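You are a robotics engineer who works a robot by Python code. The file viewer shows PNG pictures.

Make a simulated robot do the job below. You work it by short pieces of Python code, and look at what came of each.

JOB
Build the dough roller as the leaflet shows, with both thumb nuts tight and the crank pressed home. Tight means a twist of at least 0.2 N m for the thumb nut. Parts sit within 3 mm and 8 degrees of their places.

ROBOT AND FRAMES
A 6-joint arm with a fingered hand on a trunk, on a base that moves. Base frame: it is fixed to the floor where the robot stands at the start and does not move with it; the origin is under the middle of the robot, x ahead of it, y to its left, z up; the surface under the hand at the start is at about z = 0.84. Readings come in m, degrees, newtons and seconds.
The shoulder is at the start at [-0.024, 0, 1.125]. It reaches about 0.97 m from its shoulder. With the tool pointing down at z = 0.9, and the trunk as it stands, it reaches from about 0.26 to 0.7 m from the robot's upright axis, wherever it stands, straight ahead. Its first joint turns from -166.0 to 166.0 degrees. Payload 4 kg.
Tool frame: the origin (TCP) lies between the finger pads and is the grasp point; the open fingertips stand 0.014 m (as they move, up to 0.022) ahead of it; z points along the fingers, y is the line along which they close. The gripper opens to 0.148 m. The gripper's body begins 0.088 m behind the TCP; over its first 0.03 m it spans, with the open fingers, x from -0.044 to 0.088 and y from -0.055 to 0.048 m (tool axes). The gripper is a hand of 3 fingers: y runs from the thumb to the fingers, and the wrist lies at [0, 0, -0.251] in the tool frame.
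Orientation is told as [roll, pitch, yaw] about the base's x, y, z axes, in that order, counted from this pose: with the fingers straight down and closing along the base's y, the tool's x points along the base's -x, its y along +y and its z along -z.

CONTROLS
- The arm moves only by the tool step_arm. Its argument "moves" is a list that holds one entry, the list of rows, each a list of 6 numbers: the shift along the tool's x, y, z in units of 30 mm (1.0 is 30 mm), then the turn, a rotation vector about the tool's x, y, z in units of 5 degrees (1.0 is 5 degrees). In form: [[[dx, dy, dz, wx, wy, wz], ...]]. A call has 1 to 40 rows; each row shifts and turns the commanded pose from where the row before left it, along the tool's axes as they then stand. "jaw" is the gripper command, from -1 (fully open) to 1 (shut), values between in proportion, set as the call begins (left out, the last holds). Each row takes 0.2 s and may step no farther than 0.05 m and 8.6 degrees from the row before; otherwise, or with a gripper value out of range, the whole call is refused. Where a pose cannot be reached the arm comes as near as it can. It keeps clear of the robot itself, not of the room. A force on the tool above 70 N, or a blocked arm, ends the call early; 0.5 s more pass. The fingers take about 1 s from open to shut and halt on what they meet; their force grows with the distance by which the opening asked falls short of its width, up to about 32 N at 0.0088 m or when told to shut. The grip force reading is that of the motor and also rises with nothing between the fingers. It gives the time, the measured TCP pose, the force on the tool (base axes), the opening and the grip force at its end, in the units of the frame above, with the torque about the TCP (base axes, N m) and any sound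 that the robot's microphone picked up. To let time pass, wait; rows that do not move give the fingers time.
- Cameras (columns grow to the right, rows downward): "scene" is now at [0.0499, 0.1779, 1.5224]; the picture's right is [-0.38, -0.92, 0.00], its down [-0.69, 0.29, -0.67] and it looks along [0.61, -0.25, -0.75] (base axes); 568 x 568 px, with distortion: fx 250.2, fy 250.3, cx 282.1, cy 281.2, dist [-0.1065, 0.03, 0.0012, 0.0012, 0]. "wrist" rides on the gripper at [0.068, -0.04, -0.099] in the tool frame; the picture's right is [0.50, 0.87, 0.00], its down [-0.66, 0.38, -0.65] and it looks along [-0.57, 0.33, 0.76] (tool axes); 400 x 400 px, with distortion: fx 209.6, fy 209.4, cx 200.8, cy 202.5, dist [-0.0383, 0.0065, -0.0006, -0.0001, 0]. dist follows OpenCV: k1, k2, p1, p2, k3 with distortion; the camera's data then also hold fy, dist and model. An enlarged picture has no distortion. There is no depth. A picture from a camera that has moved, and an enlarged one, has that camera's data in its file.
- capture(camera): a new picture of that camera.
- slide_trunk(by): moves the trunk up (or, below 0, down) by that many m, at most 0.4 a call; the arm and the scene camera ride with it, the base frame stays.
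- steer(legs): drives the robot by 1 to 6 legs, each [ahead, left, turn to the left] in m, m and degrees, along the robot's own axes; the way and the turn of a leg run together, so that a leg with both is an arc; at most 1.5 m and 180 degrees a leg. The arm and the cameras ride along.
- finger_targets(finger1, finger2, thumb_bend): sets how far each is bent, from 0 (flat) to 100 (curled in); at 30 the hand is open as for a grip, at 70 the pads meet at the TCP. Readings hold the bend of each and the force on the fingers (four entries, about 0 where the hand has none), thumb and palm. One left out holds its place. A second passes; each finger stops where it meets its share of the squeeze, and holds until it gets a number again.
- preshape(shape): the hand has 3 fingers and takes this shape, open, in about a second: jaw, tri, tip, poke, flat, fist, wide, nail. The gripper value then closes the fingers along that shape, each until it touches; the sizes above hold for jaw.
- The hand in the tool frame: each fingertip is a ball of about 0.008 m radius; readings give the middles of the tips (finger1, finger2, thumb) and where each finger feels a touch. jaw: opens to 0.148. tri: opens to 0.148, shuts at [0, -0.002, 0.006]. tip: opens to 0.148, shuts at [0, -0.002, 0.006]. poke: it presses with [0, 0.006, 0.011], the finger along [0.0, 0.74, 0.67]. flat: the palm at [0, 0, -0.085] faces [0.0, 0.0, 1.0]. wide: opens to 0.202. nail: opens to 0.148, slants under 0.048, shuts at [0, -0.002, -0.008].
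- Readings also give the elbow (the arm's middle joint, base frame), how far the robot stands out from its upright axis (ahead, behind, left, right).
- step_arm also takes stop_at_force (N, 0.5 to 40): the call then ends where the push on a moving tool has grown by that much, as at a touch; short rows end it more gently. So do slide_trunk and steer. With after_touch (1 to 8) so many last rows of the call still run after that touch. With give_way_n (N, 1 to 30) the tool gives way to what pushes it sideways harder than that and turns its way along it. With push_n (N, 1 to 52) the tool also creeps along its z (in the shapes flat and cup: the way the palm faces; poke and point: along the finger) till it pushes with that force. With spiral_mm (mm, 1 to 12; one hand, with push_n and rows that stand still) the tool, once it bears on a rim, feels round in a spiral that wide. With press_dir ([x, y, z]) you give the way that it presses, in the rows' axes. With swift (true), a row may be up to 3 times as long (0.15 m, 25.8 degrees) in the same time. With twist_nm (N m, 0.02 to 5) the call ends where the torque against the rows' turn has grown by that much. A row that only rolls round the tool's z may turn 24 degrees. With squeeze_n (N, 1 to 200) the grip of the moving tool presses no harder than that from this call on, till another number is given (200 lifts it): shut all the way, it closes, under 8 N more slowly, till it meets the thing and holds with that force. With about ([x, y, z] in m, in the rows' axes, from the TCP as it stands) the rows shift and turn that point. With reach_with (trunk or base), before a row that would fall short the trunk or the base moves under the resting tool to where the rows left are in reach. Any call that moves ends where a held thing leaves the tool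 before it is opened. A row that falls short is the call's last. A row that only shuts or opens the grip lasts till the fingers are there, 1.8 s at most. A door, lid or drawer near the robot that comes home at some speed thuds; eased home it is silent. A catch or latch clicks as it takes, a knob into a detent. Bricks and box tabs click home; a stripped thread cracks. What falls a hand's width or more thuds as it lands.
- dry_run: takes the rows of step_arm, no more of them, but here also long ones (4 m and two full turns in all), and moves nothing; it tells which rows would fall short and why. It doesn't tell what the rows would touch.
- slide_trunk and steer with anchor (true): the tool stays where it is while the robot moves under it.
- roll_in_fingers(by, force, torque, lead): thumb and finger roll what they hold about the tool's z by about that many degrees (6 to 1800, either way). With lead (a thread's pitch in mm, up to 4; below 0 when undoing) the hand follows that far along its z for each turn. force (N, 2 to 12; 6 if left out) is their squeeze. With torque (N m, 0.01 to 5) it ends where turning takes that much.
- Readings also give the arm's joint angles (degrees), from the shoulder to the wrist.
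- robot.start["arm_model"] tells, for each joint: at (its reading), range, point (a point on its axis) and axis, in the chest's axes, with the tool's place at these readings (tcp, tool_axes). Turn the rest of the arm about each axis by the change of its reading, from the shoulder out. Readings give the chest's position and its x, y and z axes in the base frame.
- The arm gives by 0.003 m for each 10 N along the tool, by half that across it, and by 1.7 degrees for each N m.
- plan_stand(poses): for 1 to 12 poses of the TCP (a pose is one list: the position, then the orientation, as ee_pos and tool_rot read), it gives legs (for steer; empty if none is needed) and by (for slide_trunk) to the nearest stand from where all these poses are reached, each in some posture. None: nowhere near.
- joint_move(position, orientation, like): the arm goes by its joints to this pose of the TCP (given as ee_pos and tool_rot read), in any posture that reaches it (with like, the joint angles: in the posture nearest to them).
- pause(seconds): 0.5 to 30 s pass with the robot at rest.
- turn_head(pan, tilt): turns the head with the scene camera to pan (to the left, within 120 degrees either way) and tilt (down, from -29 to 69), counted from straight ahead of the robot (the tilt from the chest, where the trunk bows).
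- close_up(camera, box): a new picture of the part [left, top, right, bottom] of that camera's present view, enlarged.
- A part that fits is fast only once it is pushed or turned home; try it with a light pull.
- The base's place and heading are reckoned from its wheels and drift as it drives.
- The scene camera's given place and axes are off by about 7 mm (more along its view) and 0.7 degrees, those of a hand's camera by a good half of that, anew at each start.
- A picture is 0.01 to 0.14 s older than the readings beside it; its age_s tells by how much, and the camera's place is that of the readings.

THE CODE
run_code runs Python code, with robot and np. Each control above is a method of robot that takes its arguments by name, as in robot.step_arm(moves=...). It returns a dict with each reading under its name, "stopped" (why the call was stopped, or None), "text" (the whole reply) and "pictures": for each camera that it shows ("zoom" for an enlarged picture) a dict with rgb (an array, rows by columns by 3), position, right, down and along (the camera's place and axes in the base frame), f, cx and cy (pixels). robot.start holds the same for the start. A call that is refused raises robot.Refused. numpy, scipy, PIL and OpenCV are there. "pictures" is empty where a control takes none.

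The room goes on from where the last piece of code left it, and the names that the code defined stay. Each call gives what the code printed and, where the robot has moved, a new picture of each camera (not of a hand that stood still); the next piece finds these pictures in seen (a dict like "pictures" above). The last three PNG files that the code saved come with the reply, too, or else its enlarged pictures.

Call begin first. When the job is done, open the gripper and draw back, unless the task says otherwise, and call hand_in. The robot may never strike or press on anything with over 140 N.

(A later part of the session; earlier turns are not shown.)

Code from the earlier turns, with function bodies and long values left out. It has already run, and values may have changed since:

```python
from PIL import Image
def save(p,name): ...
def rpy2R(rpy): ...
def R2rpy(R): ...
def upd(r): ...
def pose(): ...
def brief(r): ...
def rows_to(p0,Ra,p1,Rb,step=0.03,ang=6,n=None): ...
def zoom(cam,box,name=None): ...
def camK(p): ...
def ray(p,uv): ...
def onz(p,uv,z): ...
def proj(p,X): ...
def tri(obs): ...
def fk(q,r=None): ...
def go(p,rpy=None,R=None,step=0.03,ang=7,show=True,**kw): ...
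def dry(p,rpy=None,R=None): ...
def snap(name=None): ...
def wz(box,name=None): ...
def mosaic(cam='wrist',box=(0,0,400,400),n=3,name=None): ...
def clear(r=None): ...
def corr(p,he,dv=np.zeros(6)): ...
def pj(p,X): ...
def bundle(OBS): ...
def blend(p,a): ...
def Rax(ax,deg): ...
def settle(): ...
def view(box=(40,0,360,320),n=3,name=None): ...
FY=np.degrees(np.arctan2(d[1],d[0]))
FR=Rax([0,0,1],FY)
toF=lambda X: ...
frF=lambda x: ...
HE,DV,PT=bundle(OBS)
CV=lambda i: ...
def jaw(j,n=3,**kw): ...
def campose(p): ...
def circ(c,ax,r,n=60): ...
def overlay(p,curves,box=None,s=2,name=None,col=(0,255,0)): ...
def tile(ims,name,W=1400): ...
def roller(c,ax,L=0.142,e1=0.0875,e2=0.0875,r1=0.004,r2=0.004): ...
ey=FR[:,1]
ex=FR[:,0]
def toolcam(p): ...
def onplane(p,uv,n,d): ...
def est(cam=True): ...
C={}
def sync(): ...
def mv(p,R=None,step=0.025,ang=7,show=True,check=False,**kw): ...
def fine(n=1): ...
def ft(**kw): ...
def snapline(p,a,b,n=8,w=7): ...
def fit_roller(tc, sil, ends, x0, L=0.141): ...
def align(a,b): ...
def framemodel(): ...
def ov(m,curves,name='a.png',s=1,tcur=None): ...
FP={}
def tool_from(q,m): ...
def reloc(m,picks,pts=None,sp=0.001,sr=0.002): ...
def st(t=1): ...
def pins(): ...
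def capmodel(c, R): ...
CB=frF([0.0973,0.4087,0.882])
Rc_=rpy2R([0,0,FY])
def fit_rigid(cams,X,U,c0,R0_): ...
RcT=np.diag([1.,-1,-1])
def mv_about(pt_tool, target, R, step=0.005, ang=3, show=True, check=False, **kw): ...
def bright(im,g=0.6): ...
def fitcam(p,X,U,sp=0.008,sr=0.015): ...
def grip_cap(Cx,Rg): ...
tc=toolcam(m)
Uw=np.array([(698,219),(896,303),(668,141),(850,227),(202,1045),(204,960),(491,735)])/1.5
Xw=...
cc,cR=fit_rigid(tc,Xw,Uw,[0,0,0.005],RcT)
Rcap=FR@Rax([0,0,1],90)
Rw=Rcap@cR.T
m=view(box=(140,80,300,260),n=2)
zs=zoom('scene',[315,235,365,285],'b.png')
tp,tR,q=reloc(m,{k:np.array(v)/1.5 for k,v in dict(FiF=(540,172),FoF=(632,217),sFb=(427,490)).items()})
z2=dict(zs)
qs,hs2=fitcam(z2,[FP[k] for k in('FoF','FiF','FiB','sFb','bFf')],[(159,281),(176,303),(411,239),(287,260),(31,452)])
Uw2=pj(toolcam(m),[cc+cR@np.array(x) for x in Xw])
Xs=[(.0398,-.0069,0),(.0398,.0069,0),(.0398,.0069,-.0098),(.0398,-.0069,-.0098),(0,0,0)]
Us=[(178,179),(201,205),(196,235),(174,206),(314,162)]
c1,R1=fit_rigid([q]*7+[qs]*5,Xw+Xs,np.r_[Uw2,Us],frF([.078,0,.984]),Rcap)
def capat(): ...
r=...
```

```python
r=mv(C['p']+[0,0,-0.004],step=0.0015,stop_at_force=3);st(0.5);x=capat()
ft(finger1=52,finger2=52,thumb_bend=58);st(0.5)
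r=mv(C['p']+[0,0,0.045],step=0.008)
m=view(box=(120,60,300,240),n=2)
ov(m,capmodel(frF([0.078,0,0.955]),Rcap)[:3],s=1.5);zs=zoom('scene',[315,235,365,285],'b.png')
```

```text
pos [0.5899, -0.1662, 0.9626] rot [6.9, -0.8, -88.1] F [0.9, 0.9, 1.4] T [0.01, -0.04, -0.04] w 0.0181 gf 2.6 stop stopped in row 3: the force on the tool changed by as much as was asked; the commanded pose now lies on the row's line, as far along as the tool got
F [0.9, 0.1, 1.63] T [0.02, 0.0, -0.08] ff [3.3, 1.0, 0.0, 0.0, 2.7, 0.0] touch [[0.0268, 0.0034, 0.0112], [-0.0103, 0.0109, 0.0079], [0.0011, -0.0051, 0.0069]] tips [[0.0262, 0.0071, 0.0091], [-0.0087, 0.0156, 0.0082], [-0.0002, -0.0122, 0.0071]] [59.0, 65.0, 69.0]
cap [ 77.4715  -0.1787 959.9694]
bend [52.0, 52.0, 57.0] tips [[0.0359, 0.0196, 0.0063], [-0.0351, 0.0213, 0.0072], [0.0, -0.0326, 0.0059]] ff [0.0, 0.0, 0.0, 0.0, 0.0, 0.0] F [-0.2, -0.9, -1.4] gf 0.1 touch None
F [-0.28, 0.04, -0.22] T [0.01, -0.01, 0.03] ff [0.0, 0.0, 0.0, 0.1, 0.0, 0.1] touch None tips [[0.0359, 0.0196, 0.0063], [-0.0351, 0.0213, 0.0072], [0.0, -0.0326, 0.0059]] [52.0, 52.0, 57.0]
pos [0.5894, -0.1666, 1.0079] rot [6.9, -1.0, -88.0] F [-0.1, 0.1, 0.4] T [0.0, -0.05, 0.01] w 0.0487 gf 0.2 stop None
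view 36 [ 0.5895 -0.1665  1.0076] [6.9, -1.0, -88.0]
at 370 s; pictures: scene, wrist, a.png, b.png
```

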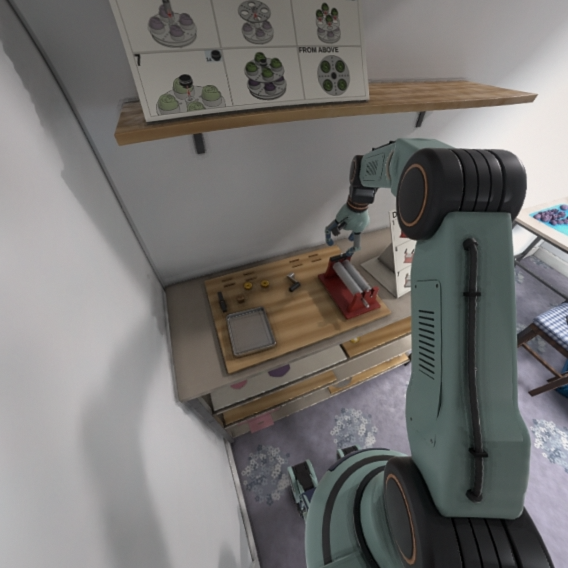

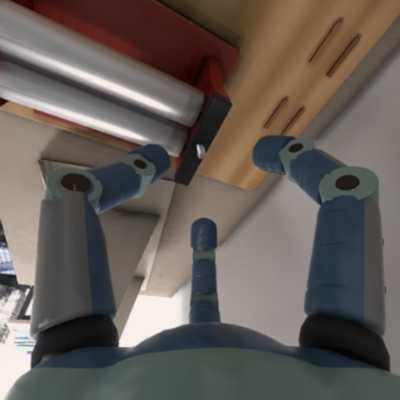

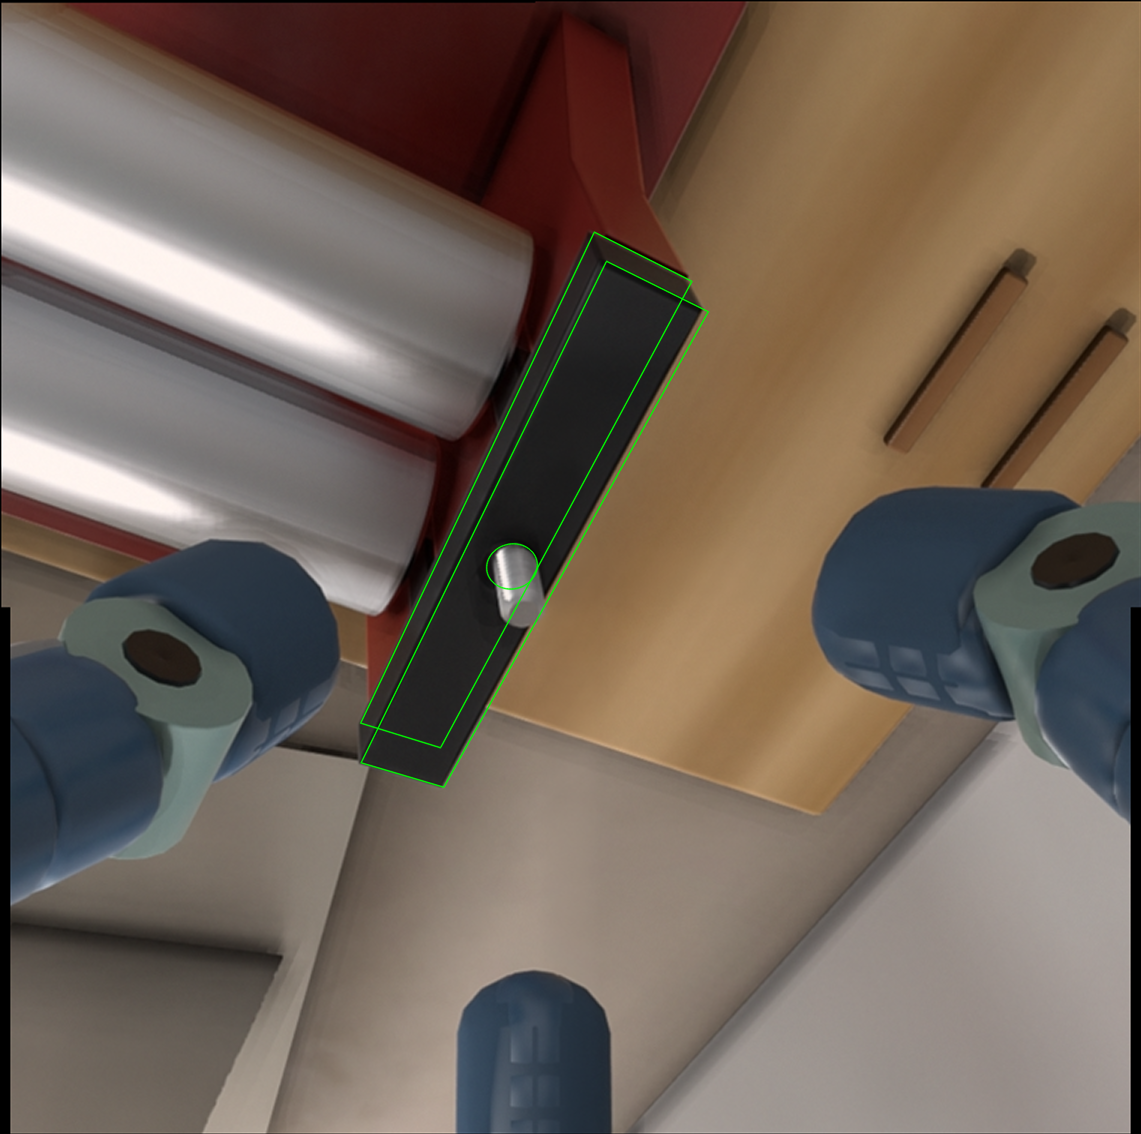

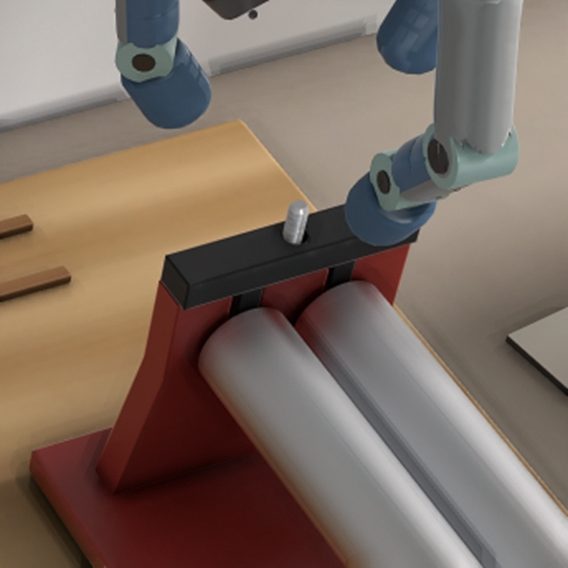

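```python
r=mv([0.55,0.05,1.0],rpy2R([0,0,FY-40]),check=True)
upd(robot.preshape(shape='jaw'));r=jaw(0.4,n=6);print(r['fingertips'])
sync();r=mv(CB+[0,0,0.03],Rc_,check=True,step=0.02);fine()
m=view(box=(110,20,330,260),n=2);ov(m,capmodel(CB,FR));
```

```text
pos [0.5471, 0.0517, 0.9969] rot [-0.1, -0.2, -33.1] F [-0.5, 0.9, 1.3] T [0.0, 0.0, 0.0] w 0.049 gf 0.0 stop None
[[0.026, 0.0154, 0.0057], [-0.0257, 0.0144, 0.0058], [-0.0001, -0.0296, 0.0056]]
pos [0.5647, 0.241, 0.9123] rot [0.0, 0.5, 7.1] F [0.5, 1.0, 0.5] T [-0.04, -0.01, 0.01] w 0.0448 gf 0.0 stop None
err [ 0.8 -1.8  1.2] [0.05 0.31 0.27]
view 37 [0.5632 0.2417 0.9127] [0.0, -0.1, 6.4]
at 380 s; pictures: scene, wrist, a.png
```

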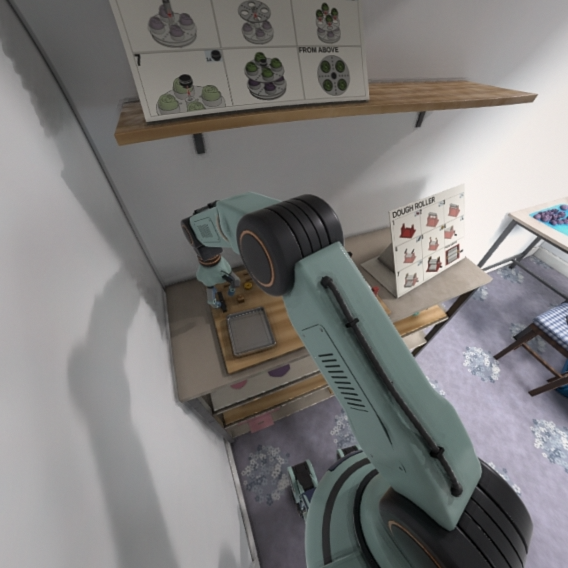

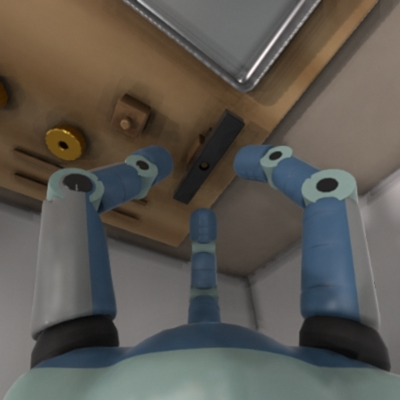

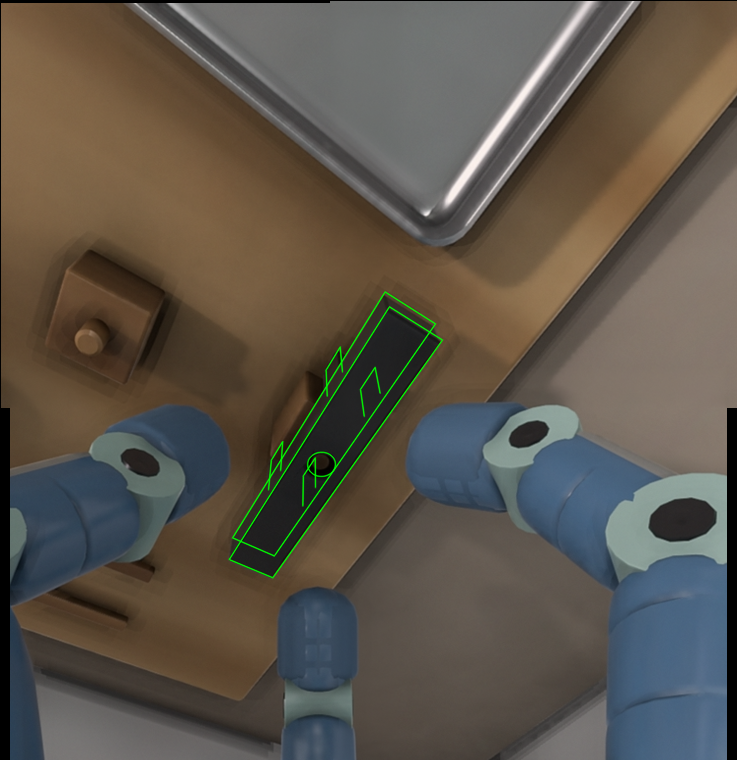

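```python
tg=CB+[0,0,0.0022]+ey*0.007
mv(tg+[0,0,0.004],Rc_,step=0.005,stop_at_force=3);settle();sync();print(C['p']-tg)
mv(tg,Rc_,step=0.002);settle();print(est()[0]-tg)
r=jaw(1,n=8,squeeze_n=9);st(1.5)
zoom('wrist',[150,110,270,240],'a.png');
```

```text
pos [0.5621, 0.2487, 0.889] rot [0.0, -0.1, 6.4] F [0.5, 0.5, 0.0] T [0.0, 0.0, -0.04] w 0.0448 gf 0.0 stop None
[-0.0009 -0.0003  0.0054]
pos [0.5621, 0.2493, 0.8833] rot [0.0, -0.1, 6.4] F [0.7, 0.2, -1.0] T [-0.02, -0.01, -0.01] w 0.0448 gf 0.1 stop None
[-0.0004  0.     -0.0008]
F [-0.34, 1.73, 2.47] T [0.08, -0.02, 0.01] ff [9.3, 9.1, 0.0, 0.1, 7.8, 0.0] touch [[0.0086, 0.0021, 0.0124], [-0.0097, 0.0017, 0.0124], [0.0002, -0.0145, 0.006]] tips [[0.0091, 0.0069, 0.0056], [-0.0097, 0.0073, 0.0054], [0.0, -0.0191, 0.0047]] [68.0, 68.0, 63.0]
at 388 s; pictures: scene, wrist, a.png
```

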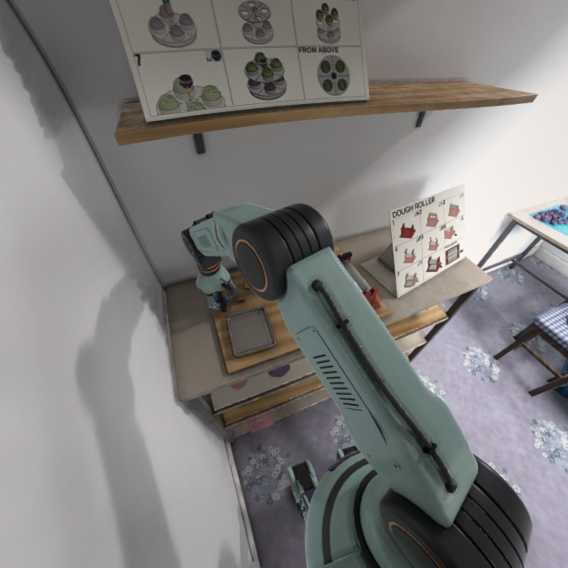

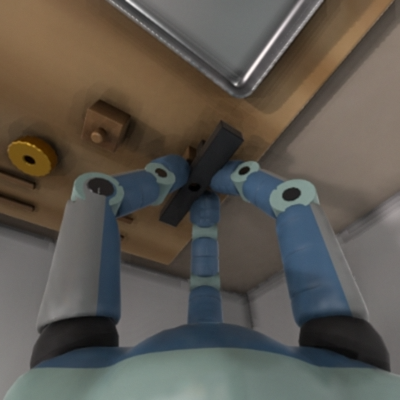

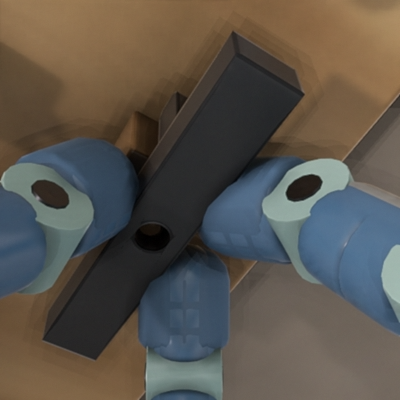

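```python
r=mv(C['p']+[0,0,0.002],step=0.001);st(1.5)
r=mv(C['p']+[0,0,0.003],step=0.001);st(1.5)
zoom('wrist',[150,110,270,240],'a.png');
```

```text
pos [0.5624, 0.2497, 0.8842] rot [0.1, 0.0, 6.8] F [-1.4, 0.7, -2.0] T [0.01, 0.06, -0.01] w 0.0169 gf 8.4 stop None
F [-2.94, 1.2, -2.14] T [0.06, 0.02, -0.03] ff [9.1, 7.1, 0.1, 0.0, 7.4, 0.0] touch [[0.0095, 0.0034, 0.012], [-0.0097, 0.0006, 0.0114], [0.0004, -0.0139, 0.0056]] tips [[0.0091, 0.0069, 0.0056], [-0.0097, 0.0073, 0.0054], [0.0, -0.0191, 0.0047]] [68.0, 68.0, 63.0]
pos [0.5649, 0.2498, 0.8894] rot [0.1, 0.0, 6.7] F [-2.0, -0.2, -0.5] T [0.01, -0.01, -0.03] w 0.0173 gf 9.1 stop None
F [-1.17, 0.3, 0.05] T [0.0, -0.02, -0.02] ff [6.4, 6.5, 0.1, 0.1, 8.7, 0.0] touch [[0.0052, 0.0011, 0.0052], [-0.0053, 0.0004, 0.0041], [0.0, -0.0147, 0.0057]] tips [[0.0064, 0.0046, 0.0038], [-0.0064, 0.0054, 0.0037], [0.0002, -0.0201, 0.0064]] [70.0, 71.0, 63.0]
at 393 s; pictures: scene, wrist, a.png
```

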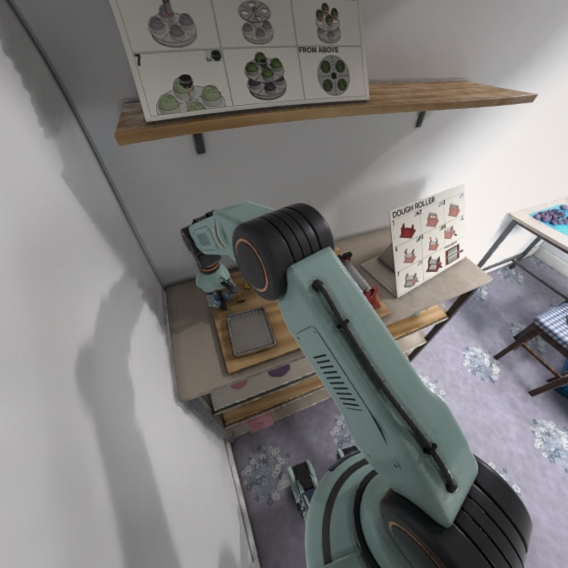

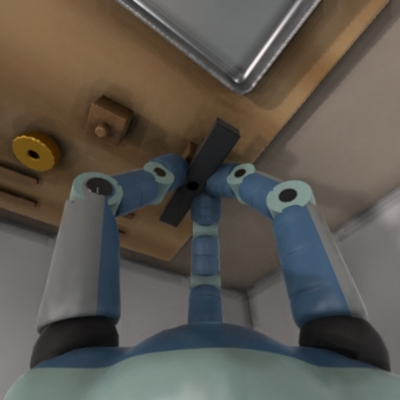

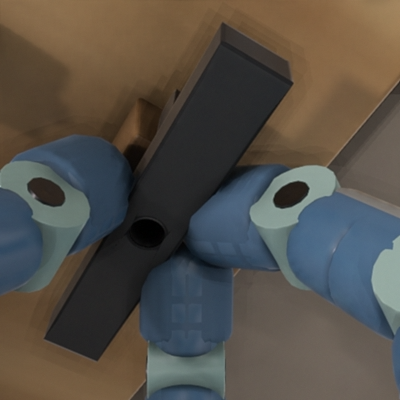

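```python
r=mv(C['p']+[0,0,0.007],step=0.0015);st(1.5)
r=mv(C['p']+[0,0,0.018],step=0.003);st(2)
m=view(box=(150,110,270,230),n=2)
Image.fromarray(bright(overlay(corr(m,HE),[],box=[0,0,m['rgb'].shape[1],m['rgb'].shape[0]],s=1.5))).save('a.png')
```

```text
pos [0.5636, 0.2504, 0.8955] rot [0.0, 0.0, 6.7] F [-0.5, 1.3, -0.3] T [-0.01, -0.04, 0.01] w 0.0164 gf 8.9 stop None
F [-0.12, 0.39, -0.02] T [-0.01, 0.0, 0.02] ff [5.5, 6.2, 0.0, 0.0, 10.1, 0.1] touch [[0.0058, -0.0004, 0.0051], [-0.0067, -0.0004, 0.0049], [0.0007, -0.0152, 0.0048]] tips [[0.0071, 0.0048, 0.0046], [-0.0064, 0.0054, 0.0037], [0.0002, -0.0201, 0.0064]] [70.0, 70.0, 63.0]
pos [0.564, 0.2497, 0.9133] rot [0.0, 0.0, 6.7] F [-0.2, -0.1, 0.1] T [0.0, 0.01, 0.02] w 0.0162 gf 9.3 stop None
F [0.11, 0.08, -0.05] T [-0.01, 0.0, 0.0] ff [5.7, 6.2, 0.0, 0.0, 10.0, 0.0] touch [[0.0061, -0.0005, 0.0052], [-0.0066, -0.0005, 0.0034], [0.0007, -0.0147, 0.0052]] tips [[0.0071, 0.0048, 0.0046], [-0.0064, 0.0054, 0.0037], [0.0002, -0.0201, 0.0064]] [70.0, 70.0, 63.0]
view 38 [0.5641 0.2497 0.9133] [0.0, 0.0, 6.7]
at 400 s; pictures: scene, wrist, a.png
```

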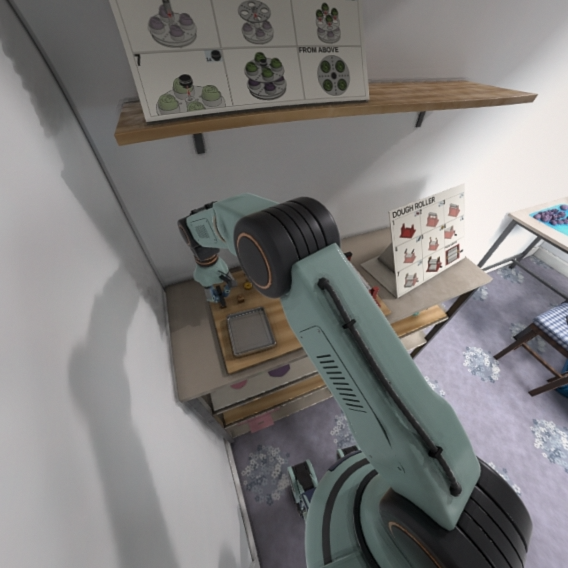

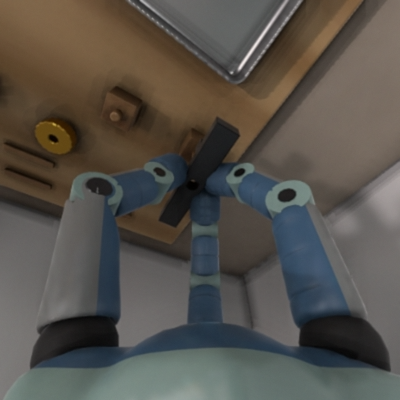

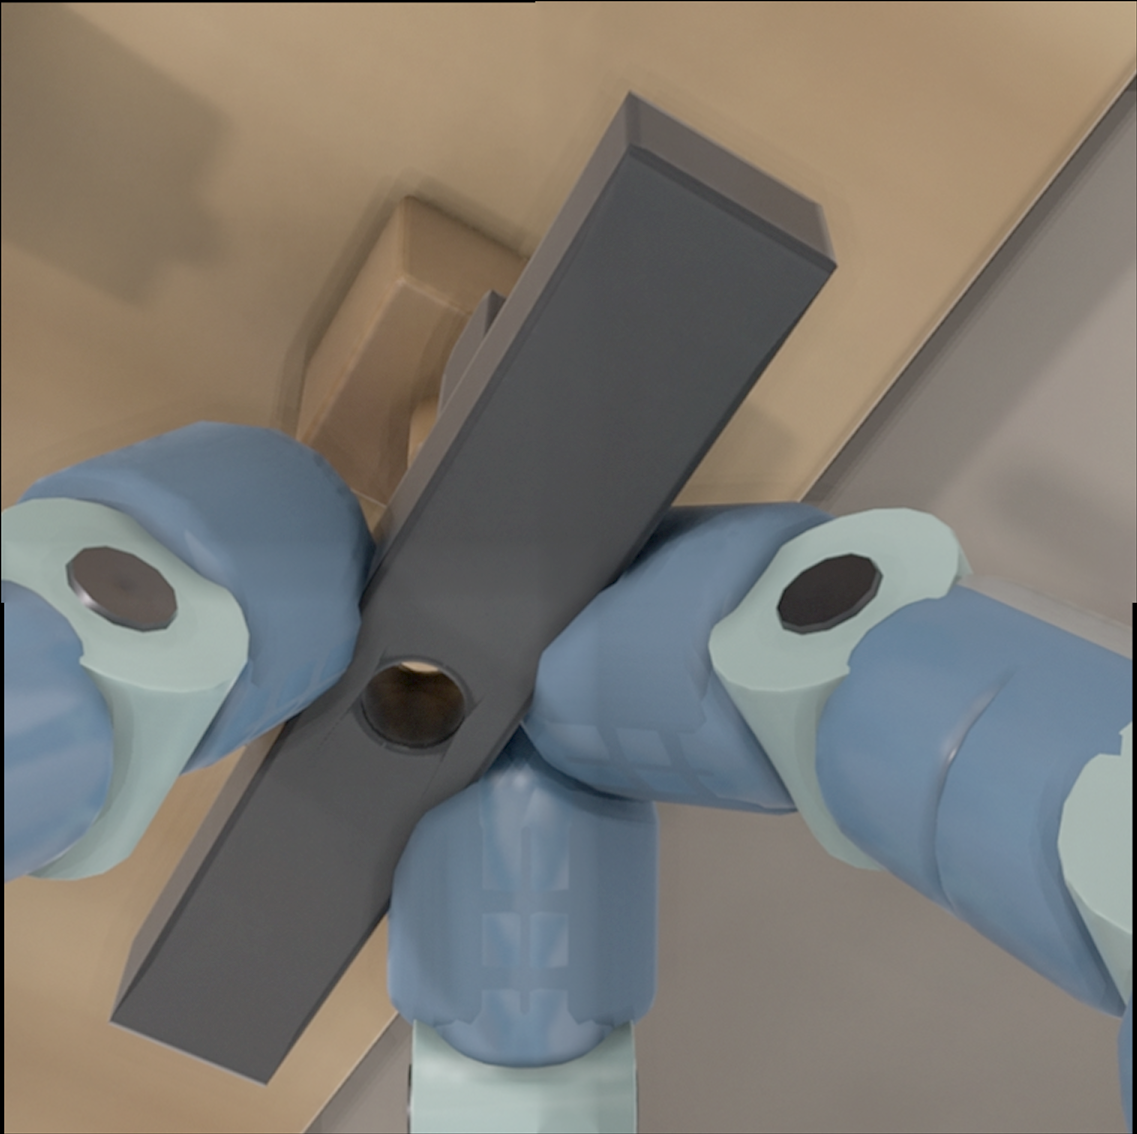

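```python
tc=toolcam(m)
Xw8=Xw+[(-.0398,-.0069,0)]
Uw=np.array([(631,149),(839,266),(629,91),(822,206),(109,1021),(134,941),(414,703),(267,1086)])/1.5
cc,cR=fit_rigid(tc,Xw8,Uw,[0,-0.007,0.002],RcT)
Rw=Rcap@cR.T;print(R2rpy(Rw))
r=mv(C['p']+[0,0,0.085],step=0.012,check=True)
r=mv_about(cc,frF([-0.078,0.0,1.01]),Rw,step=0.013,ang=4,check=True);print(clear())
r=mv_about(cc,frF([-0.078,0.0,0.984]),Rw,step=0.005,stop_at_force=2);fine();st()
m=view(box=(130,80,300,250),n=2)
ov(m,framemodel(),tcur=capmodel(cc,cR)[:3],s=1.5);zs=zoom('scene',[343,265,393,315],'b.png')
```

```text
c [ 0.  -8.6  0.9] rot [-3.3 -0.1 -1.3] res [ 0.8 -1.8 -1.5  0.8  0.8 -0.1 -0.5 -0.3  0.8  0.7  0.1 -0.3 -0.2  2.5 -0.5 -0.6]
[ -3.3274   0.0277 -84.6439]
pos [0.5636, 0.2502, 0.9989] rot [0.1, 0.0, 6.7] F [-0.8, 0.2, -0.7] T [0.01, -0.05, 0.01] w 0.0162 gf 8.8 stop None
pos [0.4467, -0.1823, 1.0086] rot [-3.2, -0.1, -84.6] F [0.4, -0.3, 0.2] T [0.02, 0.01, 0.02] w 0.0171 gf 8.5 stop None
0.114
pos [0.4459, -0.1821, 0.9835] rot [-3.3, -0.1, -84.5] F [0.2, -0.5, -0.1] T [0.02, -0.01, -0.01] w 0.0171 gf 9.0 stop None
err [ 0.7  1.2 -0.7] [-0.13 -0.09  0.13]
F [0.27, 0.17, -0.07] T [-0.01, -0.02, -0.01] ff [6.3, 6.3, 0.1, 0.1, 10.8, 0.0] touch [[0.0061, 0.0, 0.0047], [-0.006, -0.0002, 0.0031], [0.0006, -0.015, 0.0045]] tips [[0.0071, 0.0048, 0.0046], [-0.0064, 0.0054, 0.0037], [-0.0004, -0.0195, 0.0051]] [70.0, 70.0, 63.0]
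view 39 [ 0.4469 -0.1847  0.983 ] [-3.5, 0.5, -84.5]
at 414 s; pictures: scene, wrist, a.png, b.png
```

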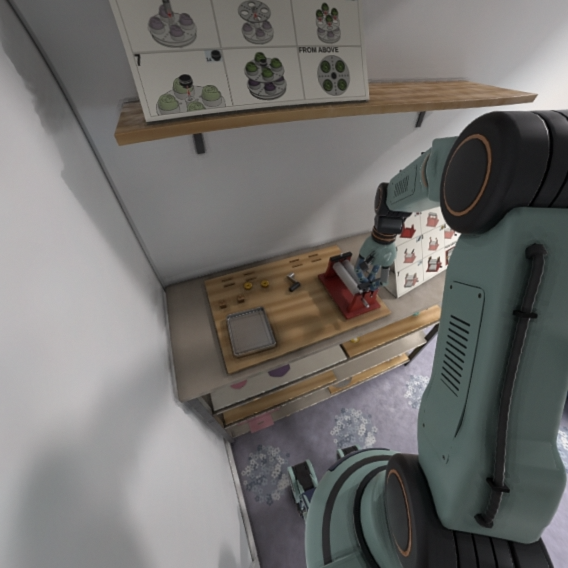

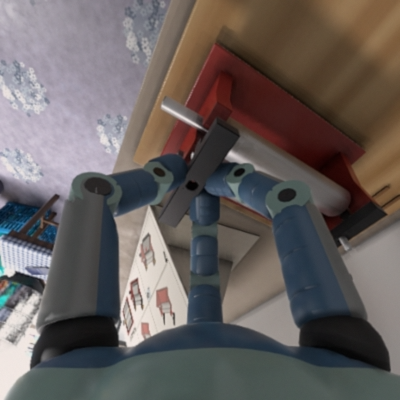

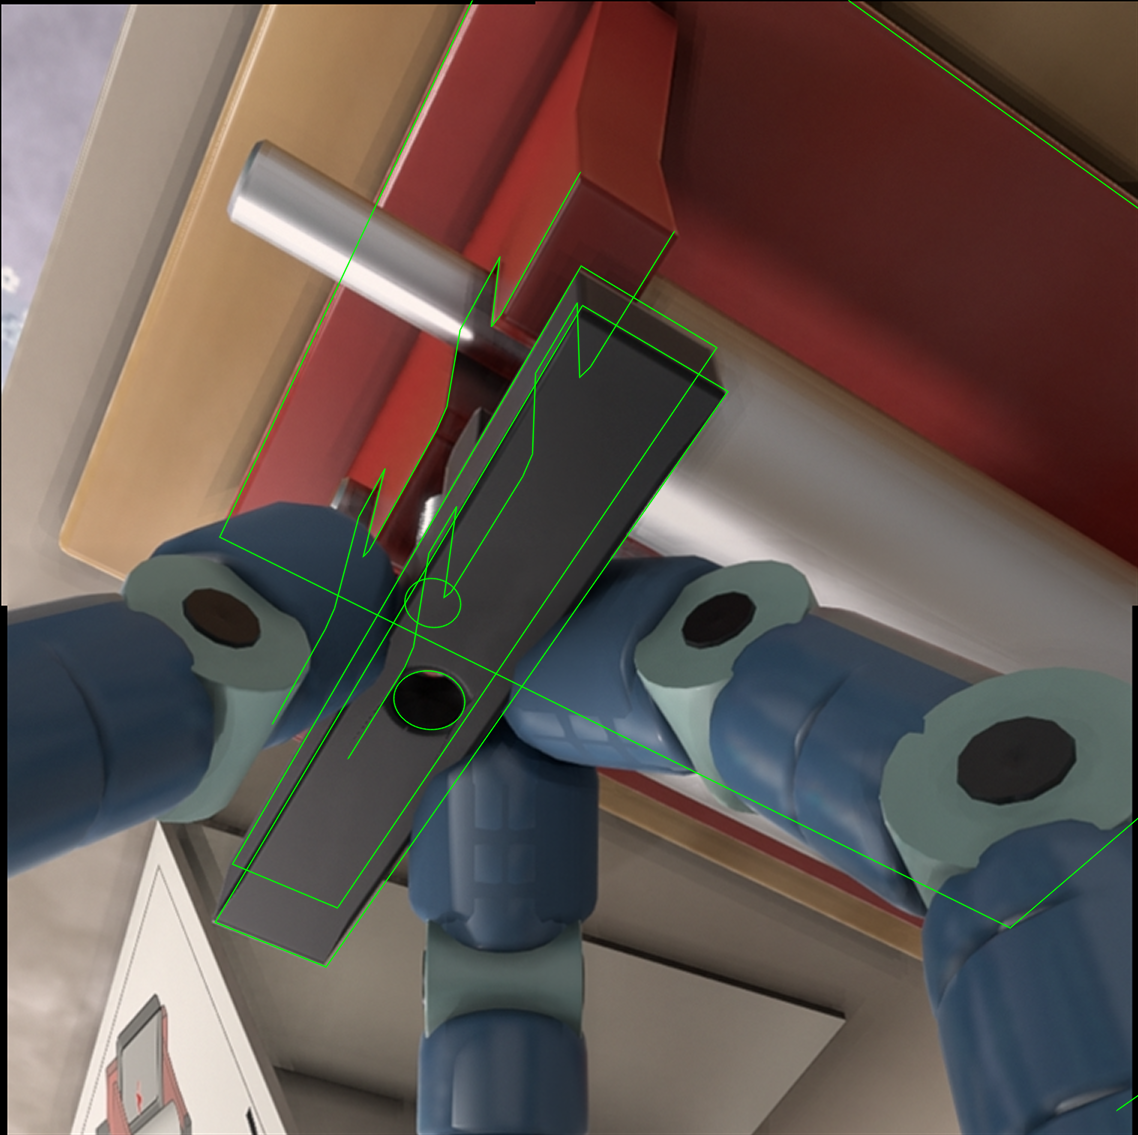

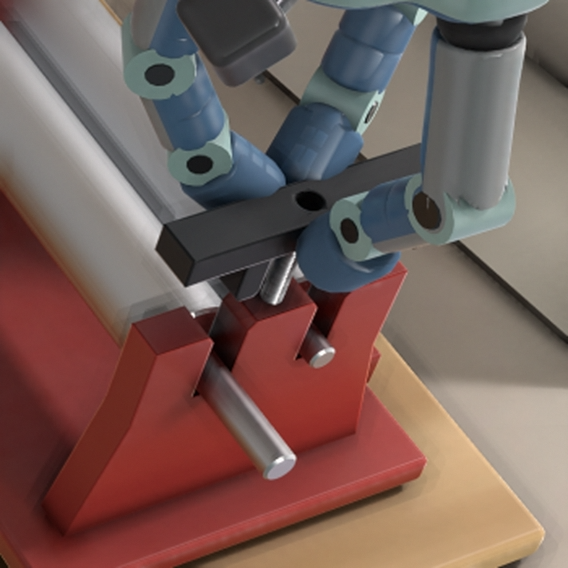

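```python
tp,tR,q=reloc(m,{k:np.array(v)/1.5 for k,v in dict(NoF=(581,172),NiF=(679,234)).items()})
print('wrist only',toF(tp+tR@cc)*1000,'est',toF(est()[0]+est()[1]@cc)*1000)
qs,hs2=fitcam(zs,[FP[k] for k in('NoF','NiF','NoB','sNb','bNb')],[(157,355),(132,324),(407,269),(272,297),(426,459)])
Uw2=pj(toolcam(m),[cc+cR@np.array(x) for x in Xw])
Us=[(163,225),(194,260),(187,287),(155,251),(311,200)]
c1,R1=fit_rigid([q]*7+[qs]*5,Xw+Xs,np.r_[Uw2,Us],frF([-.078,0,.984]),Rcap);print(toF(c1)*1000,toF(c1-R1[:,2]*0.01)*1000)
overlay(qs,framemodel()+capmodel(c1,R1)[:3],box=[0,0,568,568],s=2,name='a.png');
```

```text
dv [-0.27 -0.15 -0.36] [-0.  0.  0.] res [[1.3, 1.0], [-1.7, -1.2]]
wrist only [-76.7845  -1.0704 982.8714] est [-77.1433  -0.639  983.1706]
cam [2.4 2.3 5.6] [-0.58  0.31 -0.01] [[-0.2, 0.3], [1.0, -0.0], [-0.1, 0.5], [-0.7, -0.9], [0.2, 0.0]]
c [ 438.5 -185.   982.6] rot [0.2 0.6 0.1] res [ 0.6  0.1  0.1 -0.3 -0.1  0.2 -0.5 -0.2  0.1  0.1 -0.4  0.1  0.4 -0.3  1.7 -0.6  1.2  2.2 -1.  -0.   1.  -1.8 -1.2  0.3]
[-76.6985  -1.1488 982.6173] [-76.8056  -1.0987 972.618 ]
at 414 s; pictures: a.png
```

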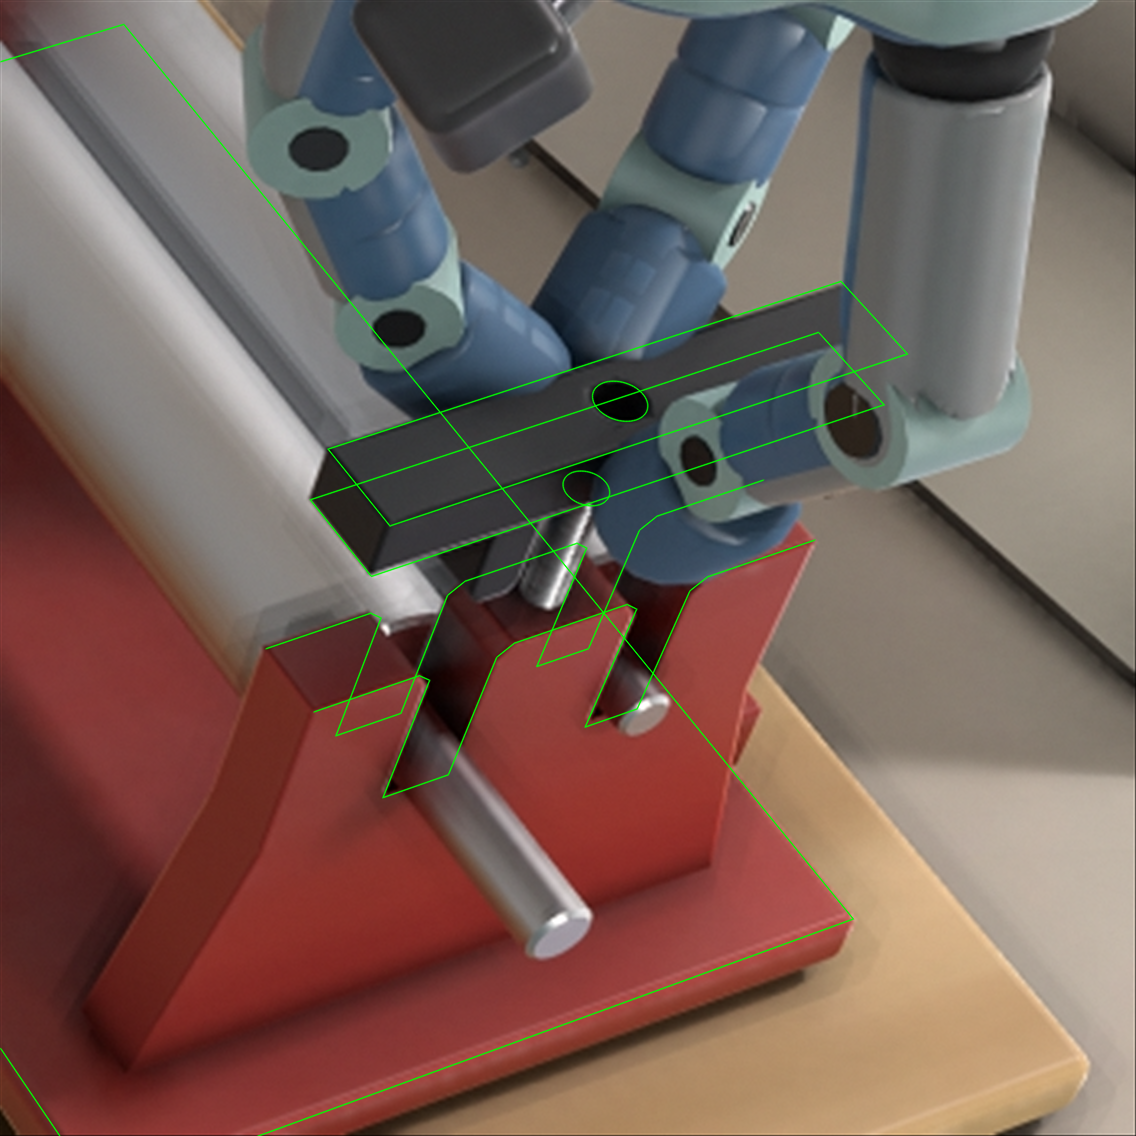

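```python
r=mv(C['p']-ex*0.0011+ey*0.0011+[0,0,-0.002],step=0.001);settle();capat()
r=mv(C['p']+[0,0,-0.011],step=0.0015,stop_at_force=2);st();x=capat()
if not r['stopped']:
    r=mv(C['p']+[0,0,-0.017],step=0.0015,stop_at_force=2.5);st();x=capat()
zoom('scene',[343,265,393,315],'b.png');zoom('wrist',[140,90,290,240],'a.png');
```

```text
pos [0.4443, -0.1837, 0.9827] rot [-3.5, 0.5, -84.5] F [0.2, 0.0, 0.2] T [0.02, 0.0, 0.01] w 0.0171 gf 9.4 stop None
cap [-78.3789   0.1865 982.28  ]
pos [0.4457, -0.1828, 0.971] rot [-3.5, 0.5, -84.5] F [-0.7, 0.7, 0.3] T [-0.01, 0.02, -0.01] w 0.0171 gf 9.0 stop None
F [-0.32, -0.04, -0.19] T [0.02, -0.03, 0.01] ff [6.2, 6.2, 0.0, 0.1, 10.8, 0.0] touch [[0.0056, -0.0004, 0.005], [-0.0058, -0.0002, 0.005], [-0.0011, -0.0154, 0.0047]] tips [[0.0071, 0.0048, 0.0046], [-0.0064, 0.0054, 0.0037], [-0.0004, -0.0195, 0.0051]] [70.0, 70.0, 63.0]
cap [-78.5468   0.61   970.7676]
pos [0.4444, -0.1824, 0.956] rot [-3.5, 0.5, -84.5] F [0.0, -0.2, 1.5] T [0.01, 0.0, 0.02] w 0.0175 gf 9.1 stop stopped in row 12: the force on the tool changed by as much as was asked; the commanded pose now lies on the row's line, as far along as the tool got
F [0.12, 0.15, 0.44] T [-0.03, 0.01, -0.01] ff [6.4, 6.5, 0.0, 0.1, 11.1, 0.0] touch [[0.0065, -0.0008, 0.0056], [-0.0069, 0.0003, 0.0045], [0.0002, -0.0153, 0.0054]] tips [[0.0074, 0.0036, 0.005], [-0.0064, 0.0054, 0.0037], [-0.0004, -0.0195, 0.0051]] [70.0, 71.0, 63.0]
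cap [-78.9247   0.915  955.7887]
at 422 s; pictures: scene, wrist, b.png, a.png
```

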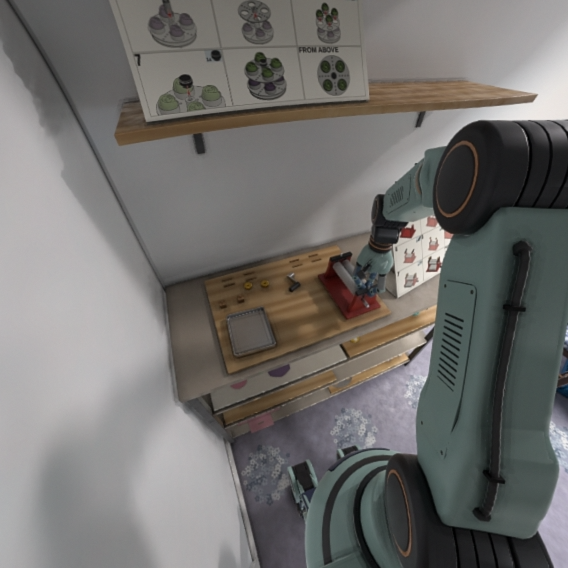

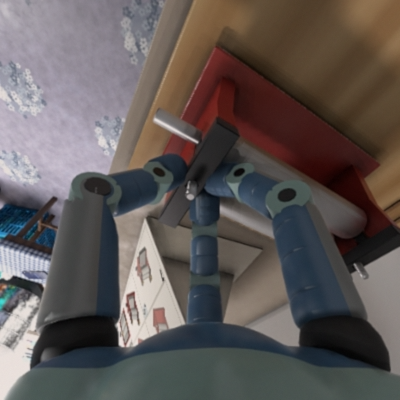

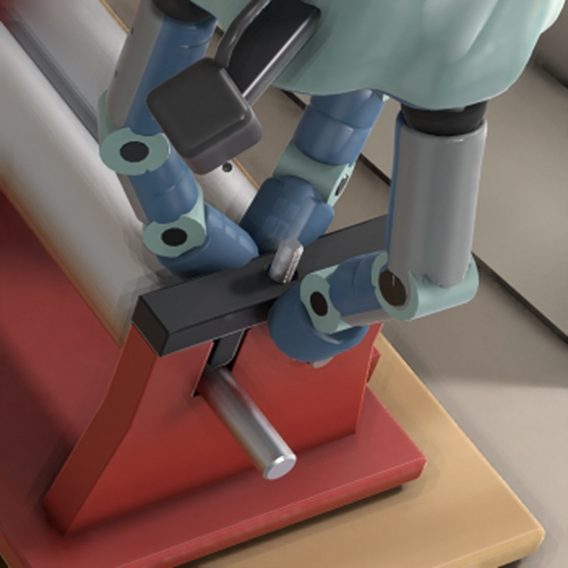

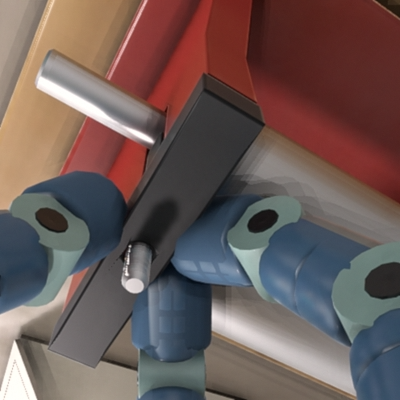

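```python
r=jaw(0.45,n=6);print(r['fingertips'],r['force'])
r=mv(C['p']+[0,0,0.05],step=0.008)
zoom('scene',[315,235,395,315],'b.png')
NA=PT['nutA'].copy()
r=mv([0.56,0.03,1.0],rpy2R([0,0,-60]),check=True)
upd(robot.preshape(shape='tip'));r=jaw(0.4,n=6);print(r['fingertips'])
sync();r=mv(NA+[0,0,0.03],rpy2R([0,0,-60]),check=True,step=0.02);fine()
def nutmodel(c,ax=(0,0,1)):
    ax=np.array(ax,float);return [circ(c,ax,0.0125),circ(c,ax,0.003),circ(c-ax*0.012,ax,0.0125)]
m=view(box=(130,40,300,210),n=2);ov(m,nutmodel(NA)+nutmodel(PT['nutB']),s=1.5);
```

```text
[[0.0252, 0.0137, 0.006], [-0.024, 0.0149, 0.0059], [-0.0004, -0.0281, 0.0053]] [0.9, 0.0, 0.6]
pos [0.4456, -0.1818, 1.0039] rot [-3.5, 0.5, -84.5] F [0.3, 0.2, 0.3] T [0.04, -0.04, -0.01] w 0.0405 gf 0.1 stop None
pos [0.5619, 0.032, 0.9975] rot [-0.1, -0.3, -60.4] F [-0.1, 1.1, 0.2] T [-0.01, -0.01, 0.02] w 0.0405 gf 0.0 stop None
[[0.0262, 0.0149, 0.0048], [-0.0258, 0.0155, 0.0056], [-0.0002, -0.0298, 0.0064]]
pos [0.6145, 0.0886, 0.897] rot [0.0, -0.3, -60.0] F [0.1, -0.7, 0.5] T [-0.04, 0.01, 0.01] w 0.0457 gf 0.1 stop None
err [ 0.1 -3.1 -0.3] [-0.16 -0.17  0.05]
view 40 [0.6131 0.0918 0.8972] [-0.3, 0.2, -60.0]
at 435 s; pictures: scene, wrist, b.png, a.png
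```

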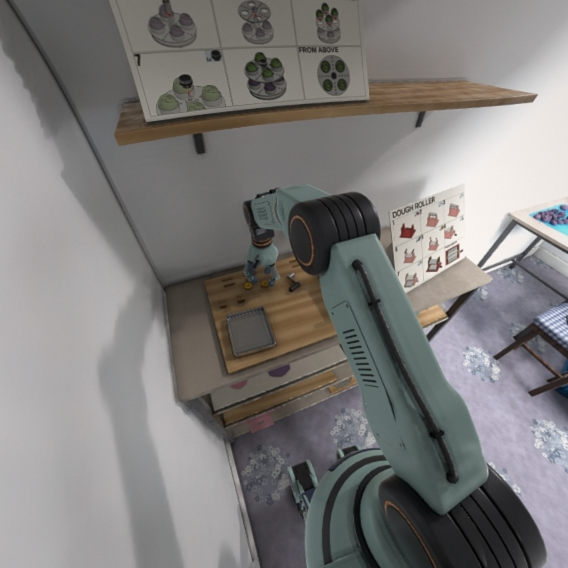

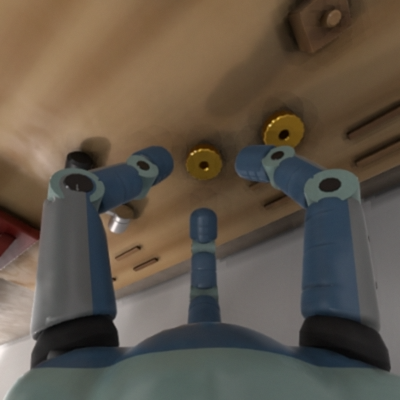

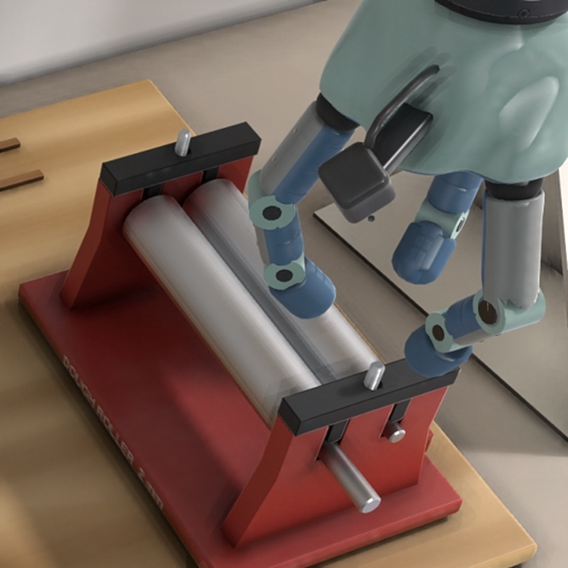

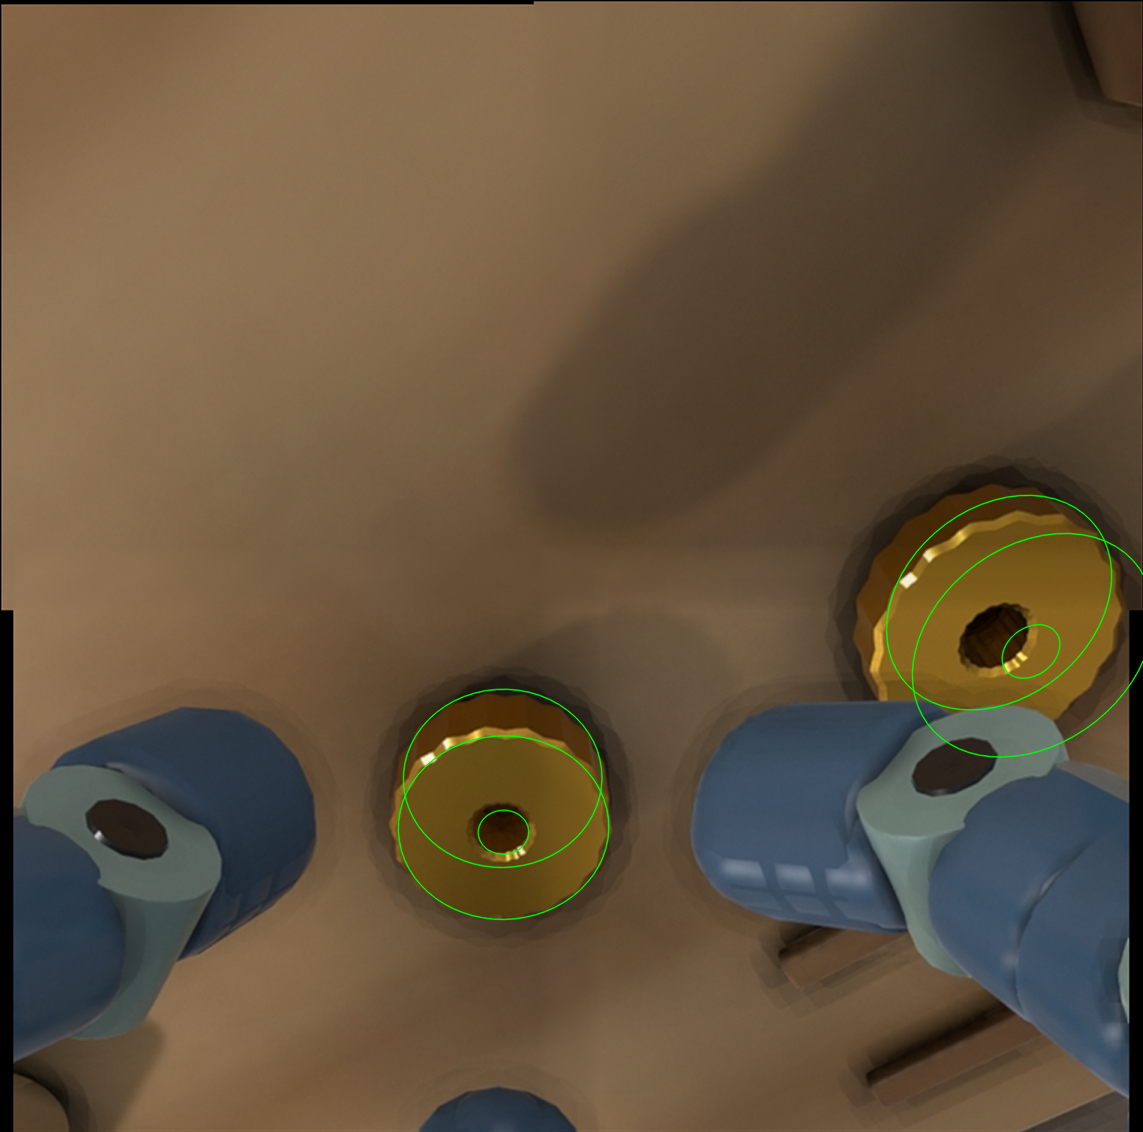

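```python
q=corr(m,HE);NB=onz(q,np.array((996,639))/1.5,0.8675);print(NB,onz(q,np.array((501,831))/1.5,0.8675),NA)
Rn_=rpy2R([0,0,-60])
r=mv([NA[0],NA[1],0.876],Rn_,step=0.005,stop_at_force=3);settle();sync();print(C['p'])
r=mv([NA[0],NA[1],0.866],Rn_,step=0.001,stop_at_force=2);st(0.5);print(est()[0])
```

```text
[0.6196 0.1494 0.8675] [0.6138 0.0918 0.8675] [0.6138 0.0921 0.8679]
pos [0.6135, 0.0917, 0.8776] rot [-0.4, 0.1, -60.1] F [0.1, 0.7, 0.2] T [0.0, 0.01, -0.01] w 0.0457 gf 0.1 stop None
[0.6142 0.0922 0.8766]
pos [0.6143, 0.093, 0.8696] rot [-0.2, 0.1, -60.0] F [-0.4, -0.8, 1.4] T [0.07, 0.0, -0.03] w 0.0444 gf 0.1 stop stopped in row 10: the force on the tool changed by as much as was asked; the commanded pose now lies on the row's line, as far along as the tool got
F [-0.03, 0.1, 1.51] T [0.03, 0.02, -0.01] ff [1.6, 0.1, 0.0, 0.0, 0.0, 0.0] touch [[0.0256, 0.0159, 0.0158], None, None] tips [[0.0261, 0.0152, 0.0063], [-0.0258, 0.0155, 0.0056], [-0.0002, -0.0298, 0.0064]] [58.0, 58.0, 58.0]
[0.6144 0.0928 0.8696]
at 440 s; pictures: scene, wrist
```

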